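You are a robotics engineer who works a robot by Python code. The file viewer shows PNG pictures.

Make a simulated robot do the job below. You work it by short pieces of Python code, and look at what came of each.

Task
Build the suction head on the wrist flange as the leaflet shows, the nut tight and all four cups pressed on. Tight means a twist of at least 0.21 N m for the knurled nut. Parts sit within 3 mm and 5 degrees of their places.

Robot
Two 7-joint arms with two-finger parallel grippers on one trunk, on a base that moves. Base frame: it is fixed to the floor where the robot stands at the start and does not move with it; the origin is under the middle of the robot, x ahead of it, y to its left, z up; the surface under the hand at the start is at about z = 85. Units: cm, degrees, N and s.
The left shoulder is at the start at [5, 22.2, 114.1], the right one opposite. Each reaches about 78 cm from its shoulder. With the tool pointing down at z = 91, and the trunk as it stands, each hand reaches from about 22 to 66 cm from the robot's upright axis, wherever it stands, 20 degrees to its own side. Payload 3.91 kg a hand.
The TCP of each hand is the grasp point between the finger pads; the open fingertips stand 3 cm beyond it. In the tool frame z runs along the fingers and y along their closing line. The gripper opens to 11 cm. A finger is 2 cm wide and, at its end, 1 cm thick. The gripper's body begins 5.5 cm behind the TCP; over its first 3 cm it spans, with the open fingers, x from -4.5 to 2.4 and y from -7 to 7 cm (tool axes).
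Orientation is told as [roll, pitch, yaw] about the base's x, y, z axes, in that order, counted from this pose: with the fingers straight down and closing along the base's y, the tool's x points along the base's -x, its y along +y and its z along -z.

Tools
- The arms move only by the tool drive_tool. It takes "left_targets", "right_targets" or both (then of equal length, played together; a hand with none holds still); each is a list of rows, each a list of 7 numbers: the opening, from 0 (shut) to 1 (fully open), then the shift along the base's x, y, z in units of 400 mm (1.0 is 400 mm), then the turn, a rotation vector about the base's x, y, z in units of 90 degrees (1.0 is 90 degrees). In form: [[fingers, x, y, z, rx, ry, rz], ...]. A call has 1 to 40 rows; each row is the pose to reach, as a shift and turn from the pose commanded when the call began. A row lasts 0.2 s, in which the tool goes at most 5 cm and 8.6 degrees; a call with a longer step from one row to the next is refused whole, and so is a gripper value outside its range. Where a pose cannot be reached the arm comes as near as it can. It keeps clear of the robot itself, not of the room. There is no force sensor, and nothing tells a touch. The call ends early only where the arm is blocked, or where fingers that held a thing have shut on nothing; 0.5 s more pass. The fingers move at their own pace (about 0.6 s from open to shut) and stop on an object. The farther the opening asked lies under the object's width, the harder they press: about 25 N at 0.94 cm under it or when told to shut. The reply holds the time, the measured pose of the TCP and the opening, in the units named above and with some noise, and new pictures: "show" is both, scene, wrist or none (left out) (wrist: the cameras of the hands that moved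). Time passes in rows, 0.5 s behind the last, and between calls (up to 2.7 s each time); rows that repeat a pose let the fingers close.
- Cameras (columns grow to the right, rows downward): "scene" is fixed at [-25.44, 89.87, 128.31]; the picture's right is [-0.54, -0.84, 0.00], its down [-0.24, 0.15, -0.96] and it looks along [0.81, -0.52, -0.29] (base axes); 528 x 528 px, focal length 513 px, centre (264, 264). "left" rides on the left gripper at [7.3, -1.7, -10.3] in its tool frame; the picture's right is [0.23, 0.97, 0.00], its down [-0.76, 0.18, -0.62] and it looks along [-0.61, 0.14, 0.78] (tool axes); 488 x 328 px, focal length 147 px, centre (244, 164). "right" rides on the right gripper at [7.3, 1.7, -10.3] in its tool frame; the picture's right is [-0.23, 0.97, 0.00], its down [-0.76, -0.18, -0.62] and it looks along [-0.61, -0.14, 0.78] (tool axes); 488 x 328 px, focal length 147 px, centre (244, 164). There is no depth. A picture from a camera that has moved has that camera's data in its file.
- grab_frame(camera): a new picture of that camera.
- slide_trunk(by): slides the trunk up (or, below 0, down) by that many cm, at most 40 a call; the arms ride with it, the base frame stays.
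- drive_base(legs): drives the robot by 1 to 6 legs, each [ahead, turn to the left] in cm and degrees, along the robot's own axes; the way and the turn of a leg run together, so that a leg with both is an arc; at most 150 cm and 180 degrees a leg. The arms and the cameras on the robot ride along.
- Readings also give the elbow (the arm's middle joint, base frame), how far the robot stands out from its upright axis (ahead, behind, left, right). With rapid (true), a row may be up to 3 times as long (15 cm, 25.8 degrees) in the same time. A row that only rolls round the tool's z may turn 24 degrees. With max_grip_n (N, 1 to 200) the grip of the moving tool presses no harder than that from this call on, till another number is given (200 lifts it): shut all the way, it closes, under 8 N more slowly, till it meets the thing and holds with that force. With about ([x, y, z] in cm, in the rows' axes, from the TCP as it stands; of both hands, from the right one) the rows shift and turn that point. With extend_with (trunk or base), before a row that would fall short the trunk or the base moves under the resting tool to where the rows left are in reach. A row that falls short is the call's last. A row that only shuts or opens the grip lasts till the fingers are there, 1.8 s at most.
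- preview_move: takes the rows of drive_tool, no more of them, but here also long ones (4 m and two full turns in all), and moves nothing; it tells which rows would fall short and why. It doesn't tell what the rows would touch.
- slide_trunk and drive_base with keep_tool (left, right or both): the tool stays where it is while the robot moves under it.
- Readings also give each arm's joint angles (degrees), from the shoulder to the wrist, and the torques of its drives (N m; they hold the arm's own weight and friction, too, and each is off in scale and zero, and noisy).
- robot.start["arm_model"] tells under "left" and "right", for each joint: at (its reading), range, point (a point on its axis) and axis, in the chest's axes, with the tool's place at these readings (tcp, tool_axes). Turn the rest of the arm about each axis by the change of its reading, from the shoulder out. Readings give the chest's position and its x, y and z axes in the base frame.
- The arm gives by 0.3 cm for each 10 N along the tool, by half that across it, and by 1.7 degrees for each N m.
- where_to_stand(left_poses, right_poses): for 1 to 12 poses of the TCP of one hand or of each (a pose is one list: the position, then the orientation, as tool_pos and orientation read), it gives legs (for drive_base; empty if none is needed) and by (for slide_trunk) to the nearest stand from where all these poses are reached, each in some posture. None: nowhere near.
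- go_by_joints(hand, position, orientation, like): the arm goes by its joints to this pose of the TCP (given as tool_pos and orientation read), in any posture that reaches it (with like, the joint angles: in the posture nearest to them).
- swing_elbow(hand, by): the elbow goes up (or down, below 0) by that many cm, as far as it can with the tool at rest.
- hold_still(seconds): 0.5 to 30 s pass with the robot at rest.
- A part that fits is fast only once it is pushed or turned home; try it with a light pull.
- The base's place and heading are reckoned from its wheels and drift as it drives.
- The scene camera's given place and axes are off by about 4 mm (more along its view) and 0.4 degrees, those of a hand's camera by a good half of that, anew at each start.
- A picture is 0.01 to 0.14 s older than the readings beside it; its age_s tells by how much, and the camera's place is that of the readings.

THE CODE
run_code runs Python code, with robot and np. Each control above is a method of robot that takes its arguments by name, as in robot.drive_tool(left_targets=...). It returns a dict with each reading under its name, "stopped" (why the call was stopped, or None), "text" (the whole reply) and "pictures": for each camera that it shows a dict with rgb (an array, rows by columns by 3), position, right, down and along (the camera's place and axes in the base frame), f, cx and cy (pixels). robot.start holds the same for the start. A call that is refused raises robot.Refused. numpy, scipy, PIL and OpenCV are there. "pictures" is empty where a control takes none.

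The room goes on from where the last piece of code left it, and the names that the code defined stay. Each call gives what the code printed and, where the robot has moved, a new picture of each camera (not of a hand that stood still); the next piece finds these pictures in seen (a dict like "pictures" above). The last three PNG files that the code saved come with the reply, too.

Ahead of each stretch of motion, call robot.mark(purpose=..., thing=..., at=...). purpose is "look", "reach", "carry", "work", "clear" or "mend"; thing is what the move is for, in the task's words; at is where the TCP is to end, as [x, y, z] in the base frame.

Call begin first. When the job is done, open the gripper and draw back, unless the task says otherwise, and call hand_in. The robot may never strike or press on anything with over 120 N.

Request:
begin()

```text
The code runs in /workdir/runs/start0.
time_s: 0.0
left_tool_pos: [24.46, 32.12, 121.36]
left_orientation: [0.0, 0.0, 0.1]
left_finger_gap: 11.01
left_joint angles: [18.6, 123.5, 20.6, 116.8, -40.8, 106.1, -145.0]
left_joint torques: [1.72, 6.88, 3.81, -3.25, 0.08, 0.07, -0.04]
left_elbow: [1.05, 46.69, 130.96]
right_tool_pos: [33.49, 6.5, 121.57]
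right_orientation: [0.0, -0.1, 0.0]
right_finger_gap: 11.0
right_joint angles: [116.5, -1.8, -68.4, 77.0, 113.5, -114.1, 89.0]
right_joint torques: [11.0, 2.79, 4.83, -1.61, 0.1, 0.11, -0.01]
right_elbow: [31.16, -19.43, 127.92]
trunk travel left (down, up): [-38.3, 9.9]
robot x, y, heading: [-0.23, -0.13, 0.1]
stands out: [38.7, 29.3, 54.1, 29.3]
chest position: [-0.06, 0.06, 114.11]
chest axes: [[1.0, 0.0, 0.0], [0.0, 1.0, 0.0], [0.0, 0.0, 1.0]]
at 0 s; pictures: scene, right, left
```

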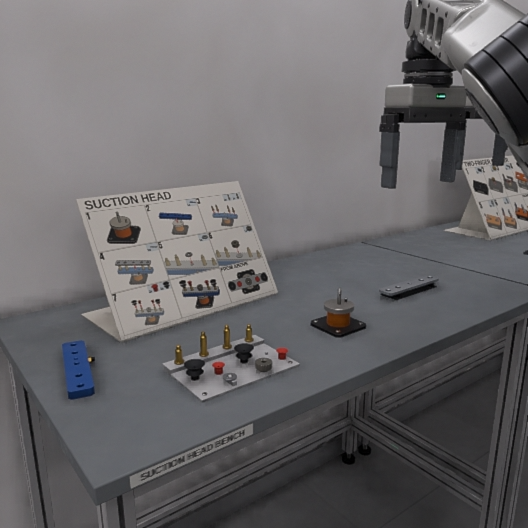

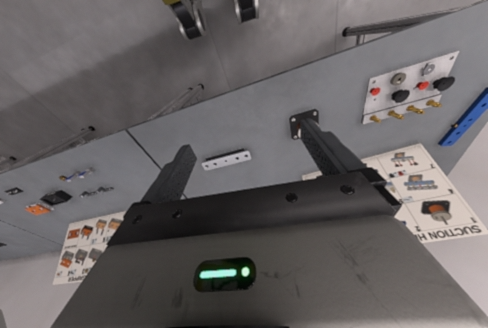

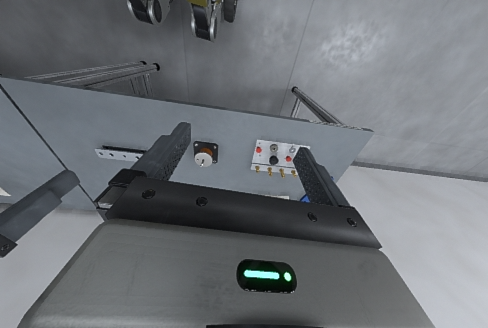

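```python
from PIL import Image
import cv2
print(robot.start.keys())
print(robot.start['arm_model'])
P=robot.start['pictures']
for k,v in P.items():
    print(k,{a:(b if a!='rgb' else b.shape) for a,b in v.items()})
def crop(pic,box,s,name):
    im=Image.fromarray(pic['rgb'] if isinstance(pic,dict) else pic).crop(box)
    im=im.resize((int(im.width*s),int(im.height*s)),Image.BICUBIC); im.save(name)
crop(P['scene'],(70,170,290,345),5,'a.png')
crop(P['scene'],(40,260,450,420),3,'b.png')
crop(P['right'],(340,30,488,250),5,'c.png')
```

```text
dict_keys(['stopped', 'text', 'time_s', 'left_tool_pos', 'left_orientation', 'left_finger_gap', 'left_joint angles', 'left_joint torques', 'left_elbow', 'right_tool_pos', 'right_orientation', 'right_finger_gap', 'right_joint angles', 'right_joint torques', 'right_elbow', 'trunk travel left (down, up)', 'robot x, y, heading', 'stands out', 'chest position', 'chest axes', 'pictures', 'arm_model'])
{'left': {'at': [18.62, 123.53, 20.61, 116.8, -40.79, 106.13, -145.05], 'range': [[-66.0, 170.0], [-23.0, 147.0], [-147.0, 147.0], [2.0, 144.0], [-164.0, 164.0], [-115.0, 115.0], [-172.0, 172.0]], 'point': [[5.0, 15.78, 0.0], [5.0, 22.22, 0.0], [3.43, 29.67, 4.67], [1.34, 46.64, 16.73], [9.0, 42.89, 20.76], [24.42, 32.13, 26.22], [24.43, 32.13, 20.72]], 'axis': [[0.0, -1.0, 0.0], [0.9477, 0.0, 0.3192], [0.1763, -0.8336, -0.5234], [0.5827, 0.517, -0.6271], [-0.7876, 0.5494, -0.2789], [0.5721, 0.8202, 0.0003], [-0.0011, 0.0004, 1.0]], 'slides': [False, False, False, False, False, False, False], 'tcp': [24.44, 32.13, 7.22], 'tool_axes': [[-1.0, -0.001, -0.0011], [-0.001, 1.0, -0.0004], [0.0011, -0.0004, -1.0]]}, 'right': {'at': [116.53, -1.79, -68.44, 76.99, 113.47, -114.08, 89.01], 'range': [[-66.0, 170.0], [-23.0, 147.0], [-147.0, 147.0], [2.0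, 144.0], [-164.0, 164.0], [-115.0, 115.0], [-172.0, 172.0]], 'point': [[5.0, -15.78, 0.0], [5.0, -22.22, 0.0], [12.98, -21.94, 3.99], [31.23, -19.43, 13.92], [33.21, -11.38, 18.41], [33.52, 6.5, 26.4], [33.53, 6.5, 20.9]], 'axis': [[0.0, -1.0, 0.0], [0.4467, 0.0, -0.8947], [0.8943, 0.0313, 0.4465], [-0.4051, -0.3673, 0.8372], [0.0161, 0.9127, 0.4083], [0.9998, -0.0177, 0.0003], [0.0003, 0.0002, -1.0]], 'slides': [False, False, False, False, False, False, False], 'tcp': [33.53, 6.5, 7.4], 'tool_axes': [[-1.0, 0.0004, -0.0003], [0.0004, 1.0, 0.0002], [0.0003, 0.0002, -1.0]]}}
scene {'position': array([-25.44,  89.87, 128.31]), 'right': array([-0.5414, -0.8408,  0.    ]), 'down': array([-0.2408,  0.155 , -0.9581]), 'along': array([ 0.8056, -0.5187, -0.2864]), 'f': 513.4, 'cx': 264.0, 'cy': 264.0, 'age_s': 0.025, 'rgb': (528, 528, 3)}
right {'position': array([ 26.22,   8.25, 131.97]), 'right': array([2.256e-01, 9.742e-01, 6.000e-04]), 'down': array([ 0.7614, -0.1767,  0.6237]), 'along': array([ 0.6078, -0.1403, -0.7816]), 'f': 146.9, 'cx': 244.0, 'cy': 164.0, 'age_s': 0.03, 'rgb': (328, 488, 3)}
left {'position': array([ 17.11,  30.4 , 131.66]), 'right': array([-0.2295,  0.9733, -0.0017]), 'down': array([0.7601, 0.1803, 0.6244]), 'along': array([ 0.608 ,  0.142 , -0.7812]), 'f': 146.9, 'cx': 244.0, 'cy': 164.0, 'age_s': 0.017, 'rgb': (328, 488, 3)}
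at 0 s; pictures: a.png, b.png, c.png
```

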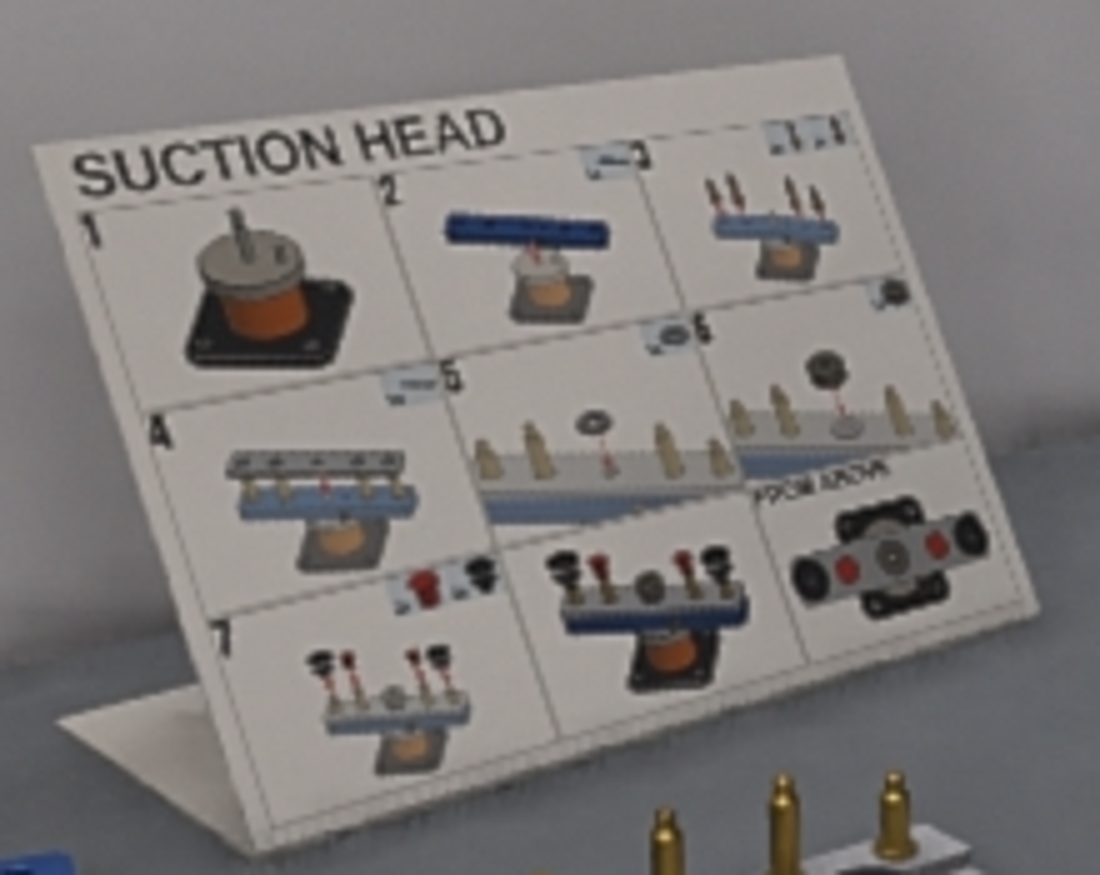

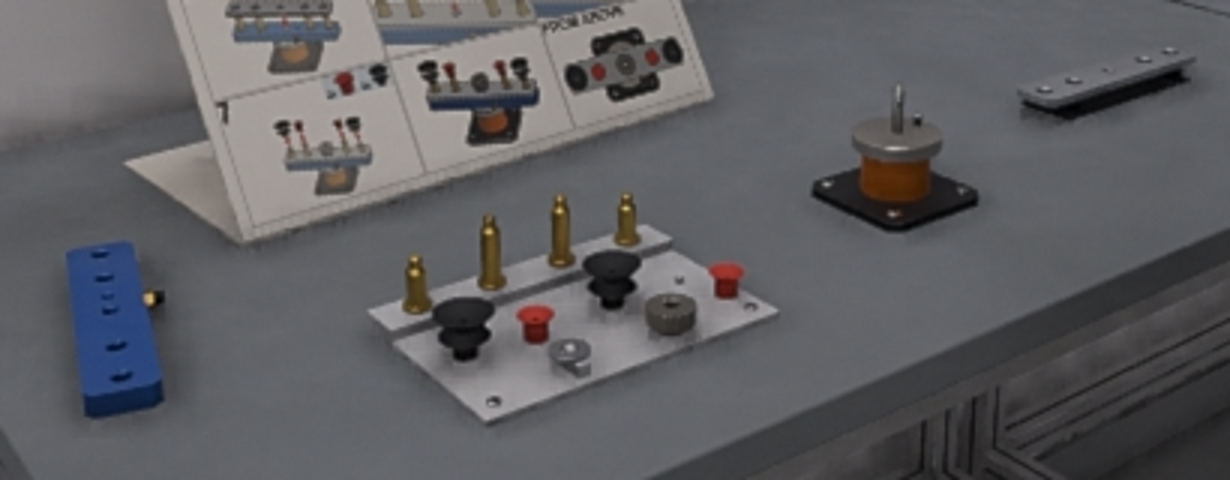

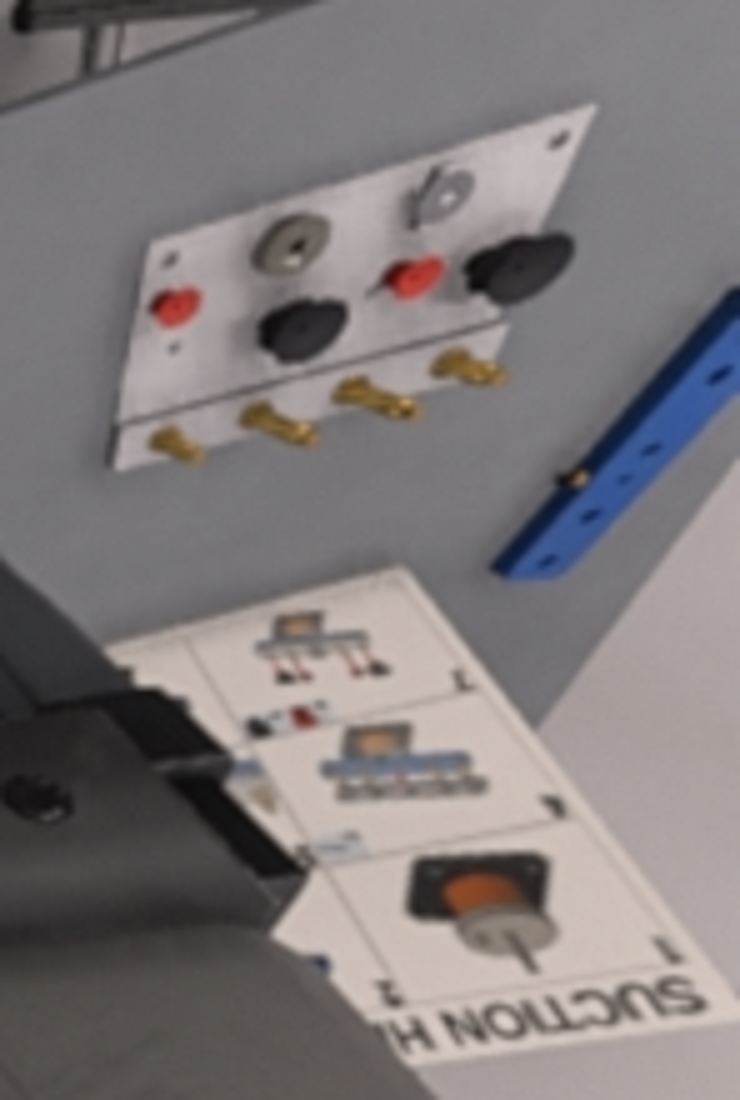

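```python
def grab(cam,n=8):
    L=[]
    for i in range(n):
        r=robot.grab_frame(camera=cam); L.append(r['pictures'][cam])
    p=dict(L[-1]); a=np.mean([l['rgb'].astype(np.float32) for l in L],0)
    p['rgbf']=a; p['rgb']=np.clip(a+.5,0,255).astype(np.uint8)
    for k in ['position','right','down','along']:
        p[k]=np.mean([l[k] for l in L],0)
    p['r']=r
    return p
S0=grab('scene',16);L0=grab('left',8);R0=grab('right',8)
print(S0['r']['text'])
def sharp(a,s=1.0,k=1.0):
    a=a.astype(np.float32); return np.clip(a+k*(a-cv2.GaussianBlur(a,(0,0),s)),0,255)
def crop(pic,box,s,name,k=0.0,gain=1.0,grid=0):
    a=pic.get('rgbf',pic['rgb']) if isinstance(pic,dict) else pic
    a=sharp(a,1.0,k)*gain
    x0,y0,x1,y1=box
    a=a[y0:y1,x0:x1]
    a=cv2.resize(a,None,fx=s,fy=s,interpolation=cv2.INTER_CUBIC)
    a=np.clip(a,0,255).astype(np.uint8).copy()
    if grid:
        for x in range((x0//grid+1)*grid,x1,grid):
            X=int((x-x0)*s); cv2.line(a,(X,0),(X,8),(255,255,0),1); cv2.putText(a,str(x),(X-12,20),0,.4,(255,255,0),1)
        for y in range((y0//grid+1)*grid,y1,grid):
            Y=int((y-y0)*s); cv2.line(a,(0,Y),(8,Y),(255,255,0),1); cv2.putText(a,str(y),(10,Y+4),0,.4,(255,255,0),1)
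        for x in range((x0//grid+1)*grid,x1,grid):
            for y in range((y0//grid+1)*grid,y1,grid):
                cv2.circle(a,(int((x-x0)*s),int((y-y0)*s)),1,(255,255,0),-1)
    Image.fromarray(a).save(name); return a
def ray(p,u,v):
    d=p['along']+p['right']*(u-p['cx'])/p['f']+p['down']*(v-p['cy'])/p['f']; return d/np.linalg.norm(d)
def onz(p,u,v,z):
    d=ray(p,u,v); return p['position']+d*(z-p['position'][2])/d[2]
def proj(p,X):
    d=np.array(X,float)-p['position']; z=d@p['along']
    return np.stack([p['cx']+p['f']*(d@p['right'])/z,p['cy']+p['f']*(d@p['down'])/z],-1)
def tri(obs):
    A=np.zeros((3,3));b=np.zeros(3)
    for p,u,v in obs:
        d=ray(p,u,v);M=np.eye(3)-np.outer(d,d);A+=M;b+=M@p['position']
    X=np.linalg.solve(A,b)
    return X,[np.round(proj(p,X)-[u,v],1) for p,u,v in obs]
np.set_printoptions(precision=3,suppress=True)
# rectify leaflet
src=np.float32([[70+32/5,170+147/5],[70+843/5,170+55/5],[70+1040/5,170+612/5],[70+255/5,170+850/5]])-.5
dst=np.float32([[0,0],[1400,0],[1400,1000],[0,1000]])
H=cv2.getPerspectiveTransform(src,dst)
w=cv2.warpPerspective(sharp(S0['rgbf'],1,1.0)*1.4,H,(1400,1000),flags=cv2.INTER_LANCZOS4)
Image.fromarray(np.clip(w,0,255).astype(np.uint8)).save('a.png')
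crop(S0,(150,305,310,410),8,'b.png',.6,1.3,10)
crop(S0,(295,265,455,345),8,'c.png',.6,1.3,10);
```

```text
taken
at 0 s; pictures: a.png, b.png, c.png
```

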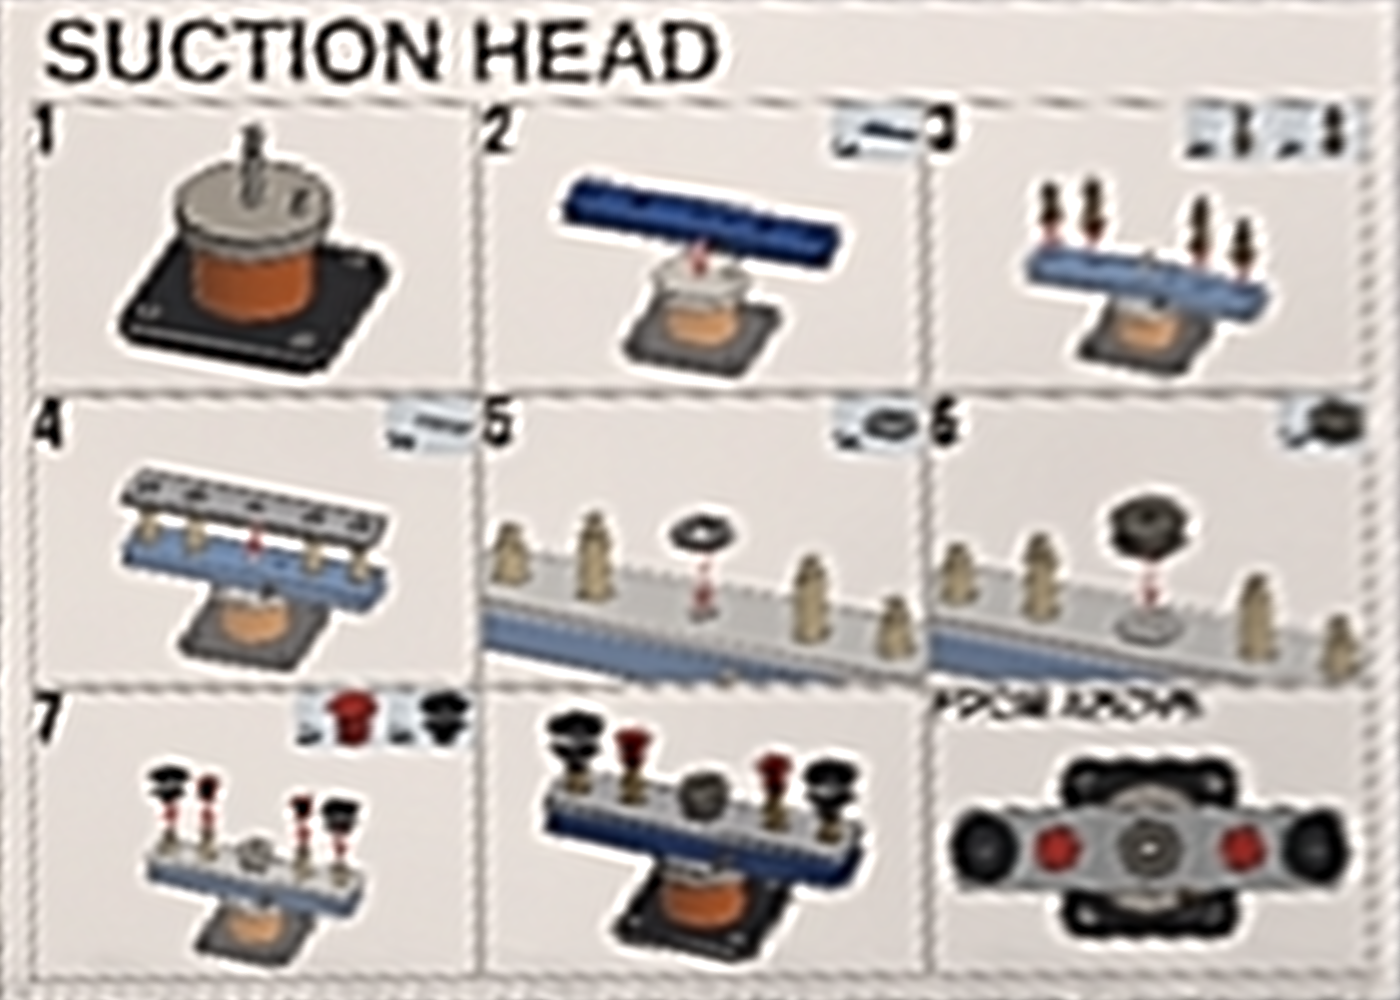

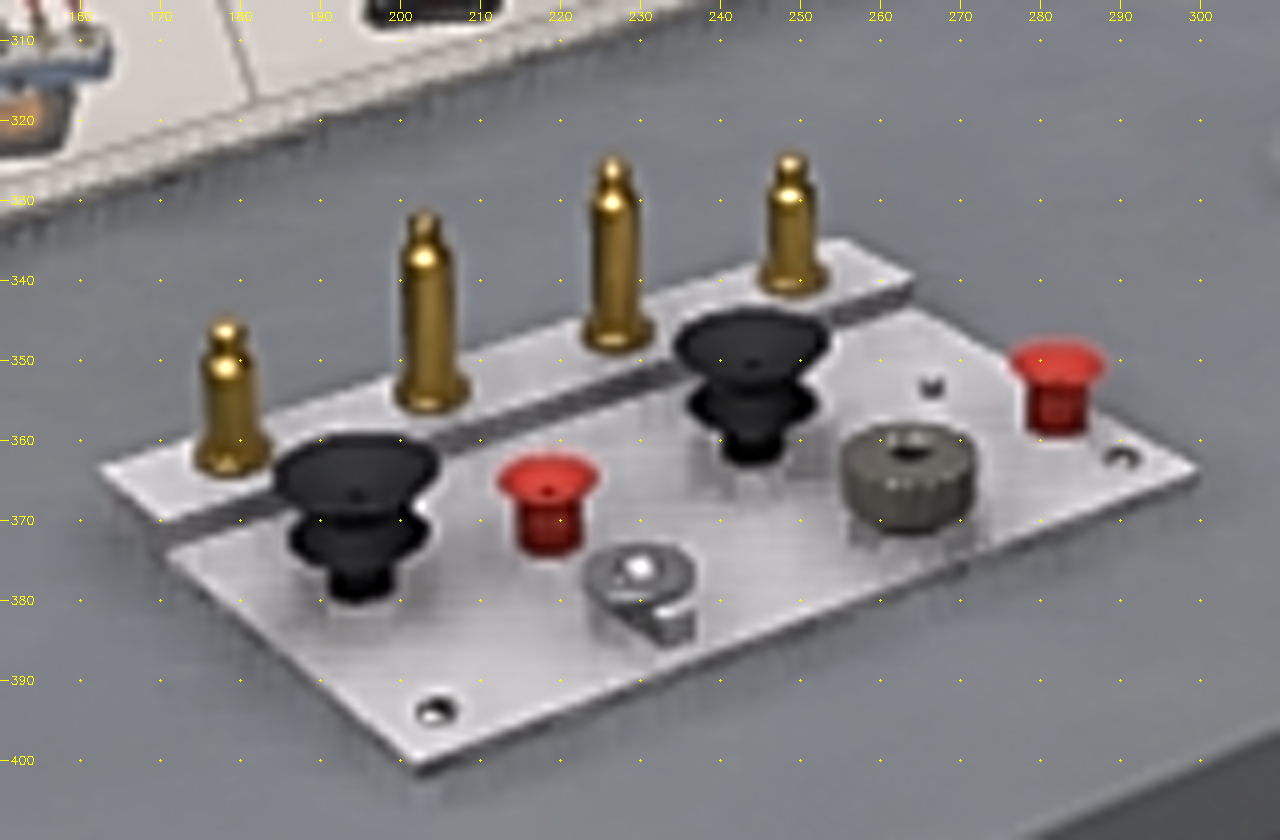

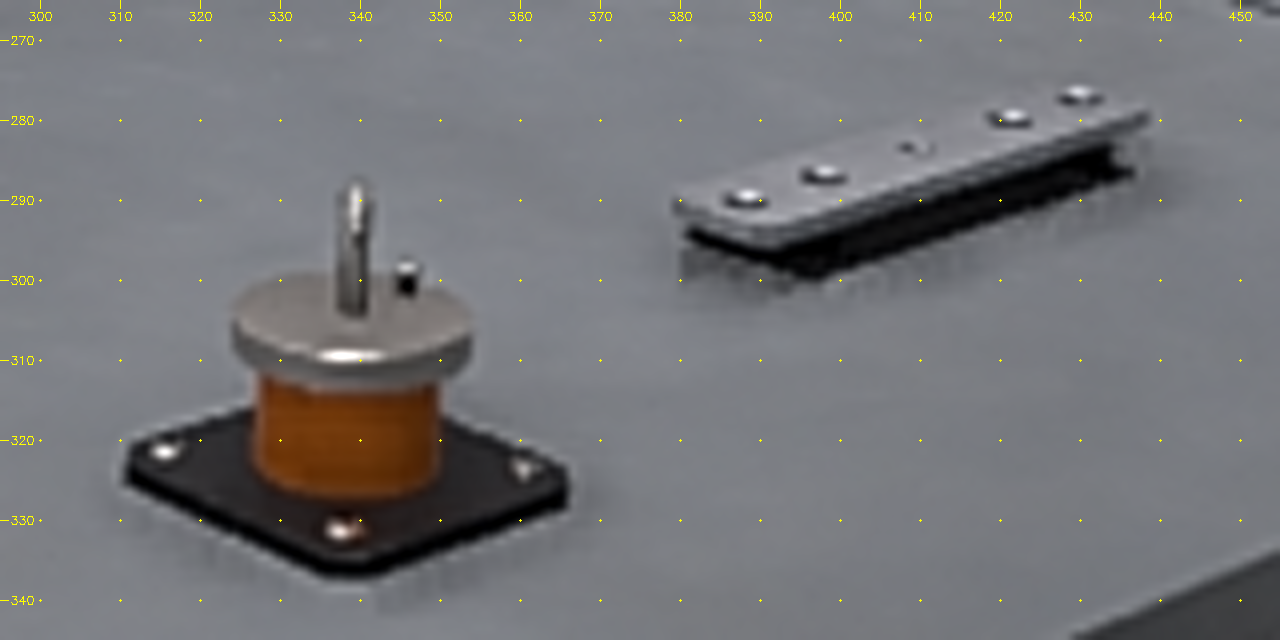

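```python
crop(L0,(85,125,325,215),6,'a.png',.3,1.1,10)
crop(R0,(190,40,488,190),5,'b.png',.6,1.1,10)
crop(S0,(45,330,125,410),10,'c.png',.6,1.5,10);
```

```text
at 0 s; pictures: a.png, b.png, c.png
```

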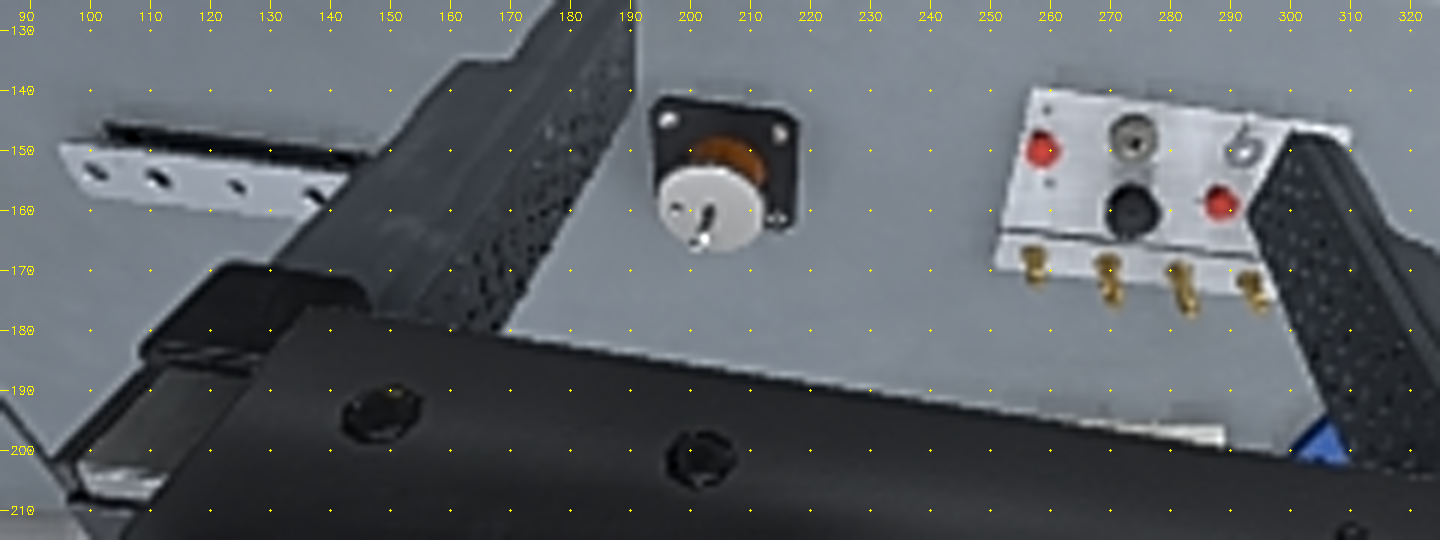

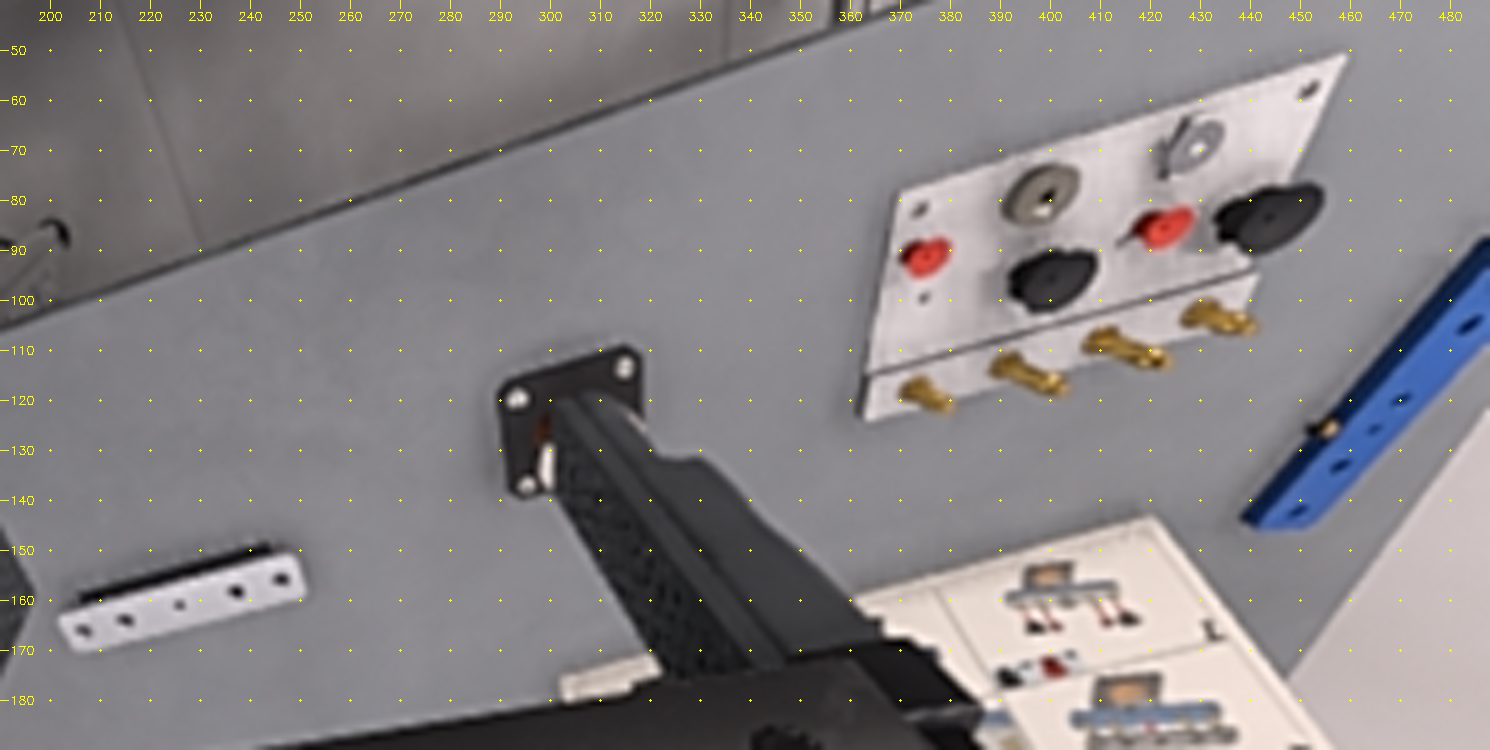

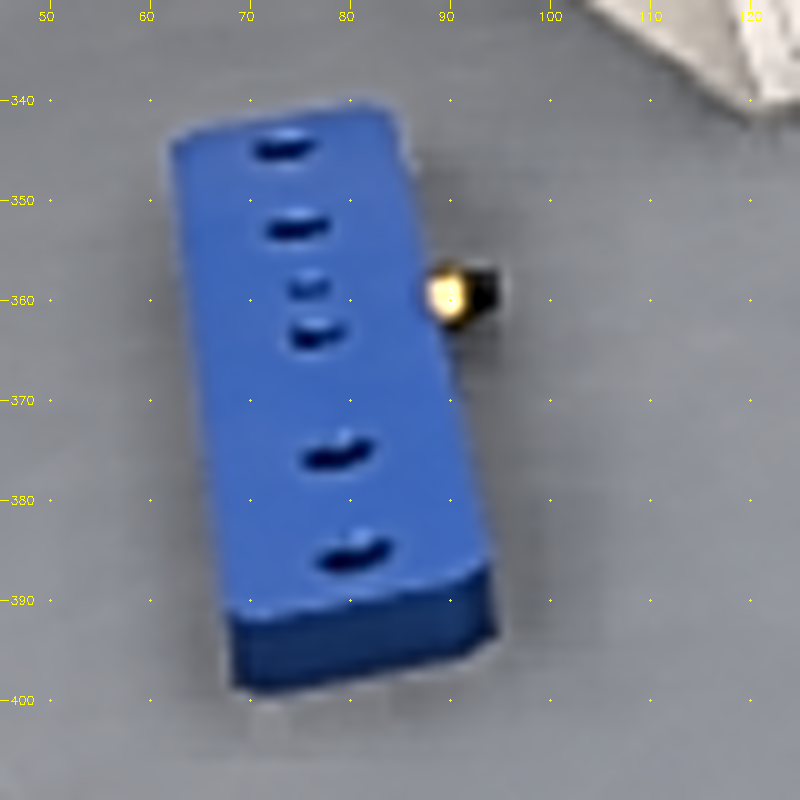

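```python
sb=lambda x,y:(S0,150+x/8,305+y/8)
sc=lambda x,y:(S0,295+x/8,265+y/8)
sd=lambda x,y:(S0,45+x/10,330+y/10)
la=lambda x,y:(L0,85+x/6,125+y/6)
rb=lambda x,y:(R0,190+x/5,40+y/5)
F={
'tray_c1':[sb(1198,467),la(1032,88),rb(898,192)],
'tray_c2':[sb(418,764),la(1350,127),rb(1348,53)],
'tray_c3':[sb(840,237),la(995,266),rb(865,421)],
'tray_s1':[sb(1121,459),la(1047,108),rb(920,209)],
'tray_s2':[sb(436,711),rb(1309,90)],
'tray_p':[sb(932,386),la(1049,183),rb(924,298)],
'red1':[sb(1057,363),la(1041,151),rb(929,257)],
'red2':[sb(548,477),la(1221,204),rb(1167,227)],
'blk1':[sb(752,343),la(1133,213),rb(1060,280)],
'blk2':[sb(356,470),rb(1277,218)],
'nut':[sb(909,450),la(1134,141),rb(1046,195)],
'washer':[sb(640,572),la(1244,152),rb(1198,146)],
'st1':[sb(790,155),la(1037,284),rb(950,407)],
'st2':[sb(612,158),la(1113,302),rb(1064,388)],
'st3':[sb(423,212),la(1189,311),rb(1166,362)],
'st4':[sb(226,320),la(1260,304),rb(1252,326)],
'st1b':[sb(793,276),la(1033,258),rb(916,390)],
'st2b':[sb(617,331),la(1107,266),rb(1008,366)],
'st3b':[sb(431,392),la(1180,273),rb(1102,341)],
'st4b':[sb(232,455),la(1251,283),rb(1202,314)],
'fl_s1':[sc(340,530),la(780,133),rb(625,367)],
'fl_s2':[sc(523,467),la(668,119),rb(517,398)],
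'fl_s3':[sc(164,451),la(777,218)],
'stud_top':[sc(356,183),la(701,241)],
'stud_base':[sc(353,312),la(711,208)],
'pin':[sc(407,266),la(676,211)],
'pl1':[sc(746,198),rb(281,579)],
'pl2':[sc(823,175),la(315,195),rb(236,592)],
'pl3':[sc(915,148),la(237,187),rb(179,605)],
'pl4':[sc(1010,118),la(159,178),rb(125,620)],
'pl5':[sc(1080,95),la(96,172),rb(84,630)],
'b1':[sd(285,145),rb(1298,511)],
'b2':[sd(298,224),rb(1340,466)],
'bp':[sd(309,287),rb(1374,430)],
'bc':[sd(318,331),rb(1401,400)],
'b4':[sd(338,451),rb(1470,324)],
}
X0={}
for k,o in F.items():
    X0[k],e=tri(o); print(k,X0[k],*e)
```

```text
tray_c1 [40.606 40.379 85.669] [-2.8 -2. ] [-0.5 -1.4] [-0.2 -0.2]
tray_c2 [38.951 60.17  85.664] [-2.1 -2.5] [ 0.1 -0.7] [-1.4 -0.3]
tray_c3 [53.892 41.515 86.497] [-2.7 -2.2] [-0.7 -1. ] [-0.  -0.8]
tray_s1 [41.702 41.669 85.77 ] [-2.6 -2.1] [-0.4 -1.2] [-0.4 -0.3]
tray_s2 [40.104 59.107 85.76 ] [-1.5 -1.7] [-1.1 -0.9]
tray_p [46.847 43.323 85.868] [-2.5 -2.1] [-0.5 -1.2] [-0.2 -0.4]
red1 [43.897 41.841 87.227] [-2.3 -1.9] [-0.4 -1. ] [-0.4 -0.4]
red2 [45.169 53.981 87.247] [-1.9 -1.9] [-0.3 -0.7] [-0.4 -0.4]
blk1 [46.282 48.332 88.452] [-2.1 -2. ] [-0.4 -0.8] [-0.4 -0.6]
blk2 [45.421 58.136 88.355] [-1.1 -1.3] [-0.9 -0.7]
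nut [41.978 46.971 87.273] [-2.1 -1.7] [-0.4 -0.9] [-0.1 -0.4]
washer [41.39  53.943 86.827] [-2.4 -2.4] [-0.2 -1. ] [-0.8 -0.4]
st1 [52.144 43.805 89.758] [-2.  -1.8] [-0.5 -0.8] [-0.2 -0.6]
st2 [51.663 48.688 90.922] [-1.3 -1.5] [-0.2 -0.4] [-0.5 -0.5]
st3 [51.313 53.645 90.897] [-1.2 -1.5] [-0.2 -0.4] [-0.5 -0.5]
st4 [50.799 58.613 89.699] [-1.1 -1.2] [-0.2 -0.1] [-0.4 -0.6]
st1b [52.296 43.816 86.742] [-2.7 -2.6] [-0.4 -1.2] [-0.4 -0.5]
st2b [51.864 48.823 86.775] [-2.6 -2.7] [-0.4 -1.1] [-0.5 -0.6]
st3b [51.437 53.814 86.729] [-2.6 -2.7] [-0.5 -0.9] [-0.4 -0.8]
st4b [51.044 58.807 86.768] [-2.6 -3. ] [-0.5 -1.1] [-0.5 -0.6]
fl_s1 [47.013 26.276 85.993] [-2.8 -1.6] [-0.8 -1.2] [-0.1 -0.5]
fl_s2 [47.559 19.627 85.958] [-2.9 -1.5] [-0.8 -1.3] [-0.2 -0.5]
fl_s3 [53.276 26.858 86.09 ] [-2.3 -1.7] [-0.5 -1.5]
stud_top [49.708 23.595 93.887] [-1.8 -1.3] [-0.5 -1.3]
stud_base [50.079 23.331 90.269] [-2.4 -1.6] [-0.6 -1.6]
pin [50.057 21.546 91.164] [-2.3 -1.5] [-0.6 -1.5]
pl1 [56.926  1.683 87.137] [-1.8 -1.1] [-0.8 -1. ]
pl2 [57.541 -1.66  87.075] [-3.5 -1.1] [-1.7 -1.2] [-0.1 -0.8]
pl3 [57.995 -6.294 86.943] [-3.3 -1. ] [-1.7 -1.5] [-0.1 -0.4]
pl4 [ 58.297 -10.821  87.034] [-3.7 -1. ] [-2.  -1.5] [-0.2 -0.6]
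pl5 [ 58.489 -14.298  87.149] [-3.8 -1. ] [-2.1 -1.7] [-0.2 -0.5]
b1 [67.787 72.462 86.685] [-1.  -1.8] [-1.1 -0.8]
b2 [64.368 73.053 86.663] [-1.2 -1.9] [-1.2 -0.8]
bp [61.816 73.489 86.648] [-1.3 -2.1] [-1.4 -0.9]
bc [59.835 73.784 86.691] [-1.2 -1.9] [-1.3 -0.8]
b4 [55.26  74.549 86.678] [-1.1 -1.7] [-1.2 -0.7]
at 0 s; pictures: none, as the robot has not moved
```

```python
for uv in [(97,490),(528,303),(0,322),(363,242)]:
    print(uv,onz(S0,*uv,85))
for uv in [(0,77),(374,130),(340,172)]:
    print(uv,onz(L0,*uv,85))
print('leg',onz(L0,296,90,0),onz(L0,157,67,0))
print('fit',tri([sd(447,295),rb(1329,427)]),tri([sd(497,290),rb(1310,429)]))
for n,uv in dict(c1=(168,138),c2=(392,98),c3=(495,572),c4=(226,622),b5=(355,553),b4=(338,451),bc=(318,331),bp=(309,287),b2=(298,224),b1=(285,145)).items():
    print(n,onz(*sd(*uv),86.6))
print('leaflet',onz(S0,121,340,85),onz(S0,278,292,85),onz(S0,81,314,85))
Lp=[[59.3,73.9,88.3,0,0,-9.4],[50,24,94,0,0,-85],[50,24,102,0,0,-85],[51,58.7,90,0,0,-85],[52,43.8,90,0,0,-85],[41.4,54,89,0,0,-85],[50.7,15.4,97,0,0,-85]]
Rp=[[58,-6.3,89,0,0,-85],[50,23.4,102,0,0,-85]]
Rp2=[[58,-6.3,89,0,0,95],[50,23.4,102,0,0,95]]
for a,b in [(Lp,None),(Lp,Rp),(Lp,Rp2)]:
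    try:
        r=robot.where_to_stand(left_poses=a,**({'right_poses':b} if b else {})); print(r['text'])
    except Exception as e: print(e)
```

```text
(97, 490) [28.117 79.047 85.   ]
(528, 303) [ 35.924 -23.388  85.   ]
(0, 322) [90.539 82.316 85.   ]
(363, 242) [100.163 -31.488  85.   ]
(0, 77) [ 39.016 -33.867  85.   ]
(374, 130) [28.633 78.79  85.   ]
(340, 172) [48.251 79.527 85.   ]
leg [34.387 77.921  0.   ] [ 43.83  -30.708   0.   ]
fit (array([61.34 , 71.278, 86.086]), [array([-1.3, -2.1]), array([-1.3, -0.9])]) (array([61.365, 70.399, 85.918]), [array([-1.3, -2. ]), array([-1.3, -0.9])])
c1 [68.592 74.208 86.6  ]
c2 [68.113 70.241 86.6  ]
c3 [49.411 73.397 86.6  ]
c4 [50.147 77.305 86.6  ]
b5 [51.202 75.102 86.6  ]
b4 [54.713 74.507 86.6  ]
bc [59.206 73.747 86.6  ]
bp [60.978 73.474 86.6  ]
b2 [63.609 73.037 86.6  ]
b1 [67.101 72.445 86.6  ]
leaflet [67.682 63.416 85.   ] [74.02  21.683 85.   ] [85.784 66.613 85.   ]
legs: [[0.0, 76.0], [30.92, 0.0], [0.0, -91.0]]
by: 0.0
legs: [[0.0, 71.6], [23.72, 0.0], [0.0, -71.6]]
by: 0.0
legs: [[0.0, 71.6], [23.72, 0.0], [0.0, -71.6]]
by: 0.0
at 0 s; pictures: scene
```

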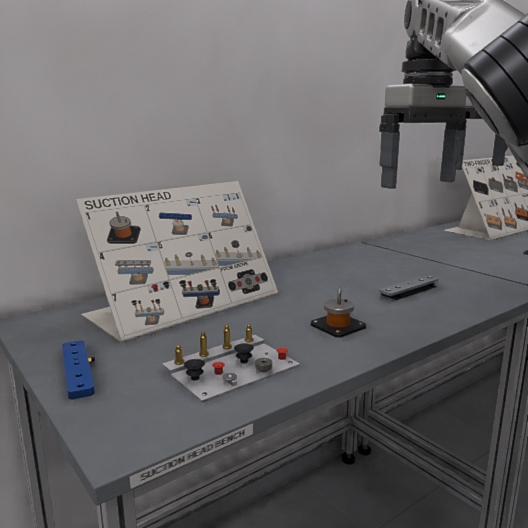

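```python
from scipy.spatial.transform import Rotation as Rot
from scipy.optimize import least_squares
AM=robot.start['arm_model']
R_0=np.diag([-1.,1,-1])
def Rtool(o): return Rot.from_euler('xyz',o,degrees=True).as_matrix()@R_0
def fk(h,q):
    m=AM[h];R=np.eye(3);t=np.zeros(3);pts=[]
    for i in range(7):
        p=np.array(m['point'][i]);a=np.array(m['axis'][i]);a/=np.linalg.norm(a)
        pts.append((R@p+t,R@a))
        Ri=Rot.from_rotvec(a*np.radians(q[i]-m['at'][i])).as_matrix()
        t=R@(p-Ri@p)+t;R=R@Ri
    return R@np.array(m['tcp'])+t,R@np.array(m['tool_axes']).T,pts
def ik(h,pos,o,base,q0,zc=114.1,w=0.01):
    Rb=Rot.from_euler('z',base[2],degrees=True).as_matrix()
    p=Rb.T@(np.array(pos)-[base[0],base[1],zc]);Rt=Rb.T@Rtool(o)
    rg=np.array(AM[h]['range']);mid=rg.mean(1);hw=(rg[:,1]-rg[:,0])/2
    def f(q):
        a,b,_=fk(h,q)
        return np.r_[a-p,Rot.from_matrix(b@Rt.T).as_rotvec()*30,w*(q-q0)/10,0.1*((q-mid)/hw)**6]
    s=least_squares(f,np.clip(q0,rg[:,0]+.1,rg[:,1]-.1),bounds=(rg[:,0],rg[:,1]))
    return s.x,np.linalg.norm(s.fun[:6])
for base in [(8,27,0),(9,27,5)]:
  for zc in [114.1]:
    print(base,zc)
    q=np.array(AM['left']['at'])
    for p in Lp:
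        q,e=ik('left',p[:3],p[3:],base,q,zc);print('L',p,q.round(0),round(e,2),(fk('left',q)[2][3][0]+[0,0,zc]).round(0))
    for RR in (Rp,Rp2):
        q=np.array(AM['right']['at'])
        for p in RR:
            q,e=ik('right',p[:3],p[3:],base,q,zc);print('R',p,q.round(0),round(e,2),(fk('right',q)[2][3][0]+[0,0,zc]).round(0))
crop(S0,(0,300,528,528),2.5,'a.png',.3,2)
crop(L0,(0,0,488,140),3,'b.png',.3,1.4);
print(onz(L0,205,35,2),onz(L0,120,20,2))
```

```text
(8, 27, 0) 114.1
L [59.3, 73.9, 88.3, 0, 0, -9.4] [ -66.  125.   38.   77.  -74.   61. -172.] 4.89 [ 22.  46. 120.]
L [50, 24, 94, 0, 0, -85] [ -66.  147.   66.  123.  -86.   60. -172.] 13.49 [ 29.  37. 124.]
L [50, 24, 102, 0, 0, -85] [ -66.  147.   79.  120.  -79.   71. -172.] 12.6 [ 29.  37. 124.]
L [51, 58.7, 90, 0, 0, -85] [ -45.  147.    1.  124. -118.   19. -172.] 10.45 [ 24.  38. 130.]
L [52, 43.8, 90, 0, 0, -85] [ -65.  147.   46.  120.  -99.   54. -172.] 8.58 [ 29.  37. 124.]
L [41.4, 54, 89, 0, 0, -85] [ -43.  147.    6.  137. -111.   28. -172.] 5.33 [ 23.  38. 131.]
L [50.7, 15.4, 97, 0, 0, -85] [ -66.  147.   73.  122.  -83.   59. -172.] 19.58 [ 29.  37. 124.]
R [58, -6.3, 89, 0, 0, -85] [ 84.  54. -92.  82.  87. -82. 113.] 0.0 [ 24. -45. 112.]
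R [50, 23.4, 102, 0, 0, -85] [ 110.   20. -101.   96.  108.  -84.  159.] 0.0 [ 32. -31. 123.]
R [58, -6.3, 89, 0, 0, 95] [ 85.  54. -94.  82.  88. -82. -66.] 0.0 [ 24. -45. 112.]
R [50, 23.4, 102, 0, 0, 95] [105.  21. -95.  96. 104. -89. -20.] 0.0 [ 33. -31. 121.]
(9, 27, 5) 114.1
L [59.3, 73.9, 88.3, 0, 0, -9.4] [ -66.  133.   36.   77.  -70.   58. -172.] 5.39 [ 25.  43. 121.]
L [50, 24, 94, 0, 0, -85] [ -66.  147.   68.  126.  -88.   58. -172.] 16.07 [ 29.  37. 124.]
L [50, 24, 102, 0, 0, -85] [ -66.  147.   80.  124.  -80.   69. -172.] 15.19 [ 29.  37. 124.]
L [51, 58.7, 90, 0, 0, -85] [ -48.  147.    9.  124. -118.   24. -172.] 11.3 [ 25.  38. 129.]
L [52, 43.8, 90, 0, 0, -85] [ -66.  147.   49.  123. -101.   55. -172.] 9.61 [ 29.  37. 123.]
L [41.4, 54, 89, 0, 0, -85] [ -47.  147.   15.  136. -111.   33. -172.] 6.02 [ 25.  38. 130.]
L [50.7, 15.4, 97, 0, 0, -85] [ -66.  147.   74.  126.  -84.   57. -172.] 22.18 [ 29.  37. 124.]
R [58, -6.3, 89, 0, 0, -85] [ 83.  65. -92.  90.  87. -82. 116.] 0.0 [ 19. -48. 112.]
R [50, 23.4, 102, 0, 0, -85] [ 114.   27. -105.  104.  110.  -81.  163.] 0.0 [ 30. -34. 125.]
R [58, -6.3, 89, 0, 0, 95] [ 84.  65. -94.  91.  88. -81. -64.] 0.0 [ 20. -48. 113.]
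R [50, 23.4, 102, 0, 0, 95] [106.  28. -96. 104. 104. -89. -15.] 0.0 [ 31. -34. 121.]
[17.251  3.598  2.   ] [ 22.385 -49.372   2.   ]
at 0 s; pictures: a.png, b.png
```

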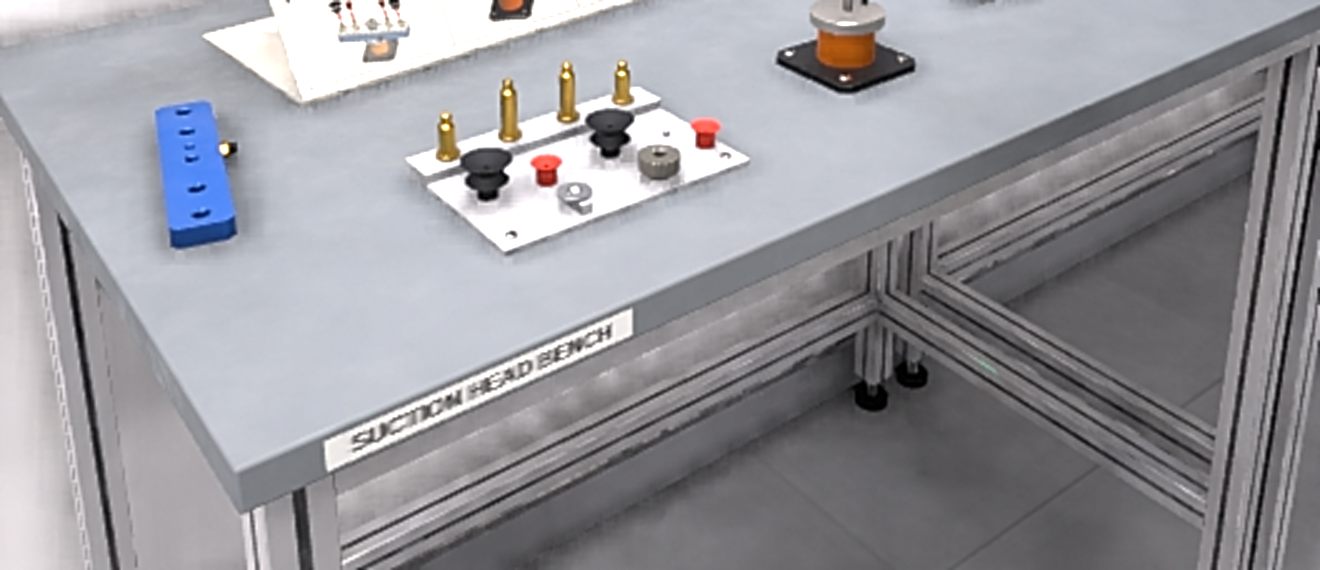

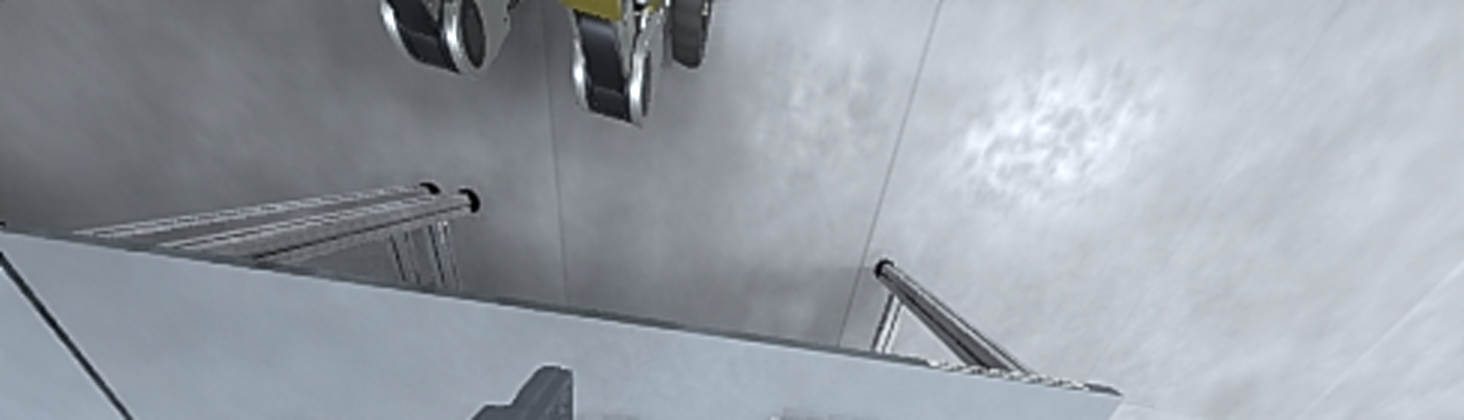

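```python
Lp=[[59.3,73.9,98,0,0,170.6],[59.3,73.9,88.3,0,0,170.6],[50,24,94,0,0,95],[50,24,102,0,0,95],[51,58.7,90,0,0,95],[52,43.8,90,0,0,95],[41.4,54,89,0,0,95],[50.7,15.4,97,0,0,95]]
for base in [(8,27,0),(10,26,0),(9,27,3)]:
  for zc in [114.1]:
    print(base,zc)
    q=np.array(AM['left']['at']);q[6]=0
    for p in Lp:
        q,e=ik('left',p[:3],p[3:],base,q,zc);print('L',p,q.round(0),round(e,2),(fk('left',q)[2][3][0]+[0,0,zc]).round(0))
    for RR in (Rp2,):
        q=np.array(AM['right']['at'])
        for p in RR:
            q,e=ik('right',p[:3],p[3:],base,q,zc);print('R',p,q.round(0),round(e,2),(fk('right',q)[2][3][0]+[0,0,zc]).round(0))
print([m for m in dir(robot) if not m.startswith('_')])
print(S0['r'].keys())
import time
```

```text
(8, 27, 0) 114.1
L [59.3, 73.9, 98, 0, 0, 170.6] [-55. 135.  24.  61. -48.  71. -15.] 0.0 [ 24.  43. 125.]
L [59.3, 73.9, 88.3, 0, 0, 170.6] [-66. 141.  13.  59. -33.  56. -21.] 0.0 [ 27.  41. 122.]
L [50, 24, 94, 0, 0, 95] [-66. 147.  66. 115. -77.  61.  -9.] 12.48 [ 29.  37. 124.]
L [50, 24, 102, 0, 0, 95] [-66. 147.  77. 112. -72.  72.  -9.] 11.16 [ 29.  37. 124.]
L [51, 58.7, 90, 0, 0, 95] [-55. 129.  31. 103. -73.  57. -49.] 0.0 [ 22.  45. 124.]
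L [52, 43.8, 90, 0, 0, 95] [-66. 147.  48. 103. -74.  59. -27.] 0.16 [ 29.  37. 123.]
L [41.4, 54, 89, 0, 0, 95] [-47. 127.  24. 128. -87.  53. -26.] 0.0 [ 20.  46. 125.]
L [50.7, 15.4, 97, 0, 0, 95] [-66. 147.  72. 116. -75.  60.  -6.] 19.01 [ 29.  37. 124.]
R [58, -6.3, 89, 0, 0, 95] [ 85.  54. -94.  82.  88. -82. -66.] 0.0 [ 24. -45. 112.]
R [50, 23.4, 102, 0, 0, 95] [105.  21. -95.  96. 104. -89. -20.] 0.0 [ 33. -31. 121.]
(10, 26, 0) 114.1
L [59.3, 73.9, 98, 0, 0, 170.6] [-51. 132.  21.  66. -50.  70. -14.] 0.0 [ 22.  44. 125.]
L [59.3, 73.9, 88.3, 0, 0, 170.6] [-63. 135.  17.  65. -42.  56. -18.] 0.0 [ 25.  43. 122.]
L [50, 24, 94, 0, 0, 95] [-66. 147.  66. 118. -77.  62.  -6.] 11.19 [ 29.  37. 124.]
L [50, 24, 102, 0, 0, 95] [-66. 147.  78. 114. -72.  73.  -7.] 9.85 [ 29.  37. 124.]
L [51, 58.7, 90, 0, 0, 95] [-52. 125.  29. 108. -76.  58. -48.] 0.0 [ 20.  46. 124.]
L [52, 43.8, 90, 0, 0, 95] [-64. 145.  45. 108. -76.  58. -25.] 0.0 [ 28.  38. 124.]
L [41.4, 54, 89, 0, 0, 95] [-43. 122.  20. 132. -90.  54. -26.] 0.0 [ 18.  47. 125.]
L [50.7, 15.4, 97, 0, 0, 95] [-66. 147.  72. 118. -75.  61.  -5.] 17.74 [ 29.  37. 124.]
R [58, -6.3, 89, 0, 0, 95] [ 85.  57. -94.  89.  87. -82. -62.] 0.0 [ 23. -46. 112.]
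R [50, 23.4, 102, 0, 0, 95] [105.  20. -95. 100. 104. -88. -16.] 0.0 [ 33. -31. 121.]
(9, 27, 3) 114.1
L [59.3, 73.9, 98, 0, 0, 170.6] [-58. 137.  27.  61. -48.  72. -15.] 0.0 [ 25.  42. 125.]
L [59.3, 73.9, 88.3, 0, 0, 170.6] [-66. 147.   8.  59. -26.  55. -25.] 0.1 [ 29.  38. 123.]
L [50, 24, 94, 0, 0, 95] [-66. 147.  67. 118. -77.  60.  -9.] 13.91 [ 29.  37. 124.]
L [50, 24, 102, 0, 0, 95] [-66. 147.  78. 114. -72.  71. -10.] 12.6 [ 29.  37. 124.]
L [51, 58.7, 90, 0, 0, 95] [-57. 133.  33. 103. -72.  57. -49.] 0.0 [ 23.  43. 124.]
L [52, 43.8, 90, 0, 0, 95] [-66. 147.  50. 105. -76.  59. -27.] 1.52 [ 29.  37. 123.]
L [41.4, 54, 89, 0, 0, 95] [-50. 130.  27. 127. -86.  52. -26.] 0.0 [ 21.  45. 125.]
L [50.7, 15.4, 97, 0, 0, 95] [-66. 147.  73. 118. -75.  59.  -7.] 20.45 [ 29.  37. 124.]
R [58, -6.3, 89, 0, 0, 95] [ 85.  61. -94.  89.  88. -81. -64.] 0.0 [ 21. -47. 112.]
R [50, 23.4, 102, 0, 0, 95] [105.  25. -95. 102. 104. -88. -16.] 0.0 [ 32. -33. 121.]
['Refused', 'start']
dict_keys(['stopped', 'text', 'taken', 'pictures'])
at 0 s; pictures: none, as the robot has not moved
```

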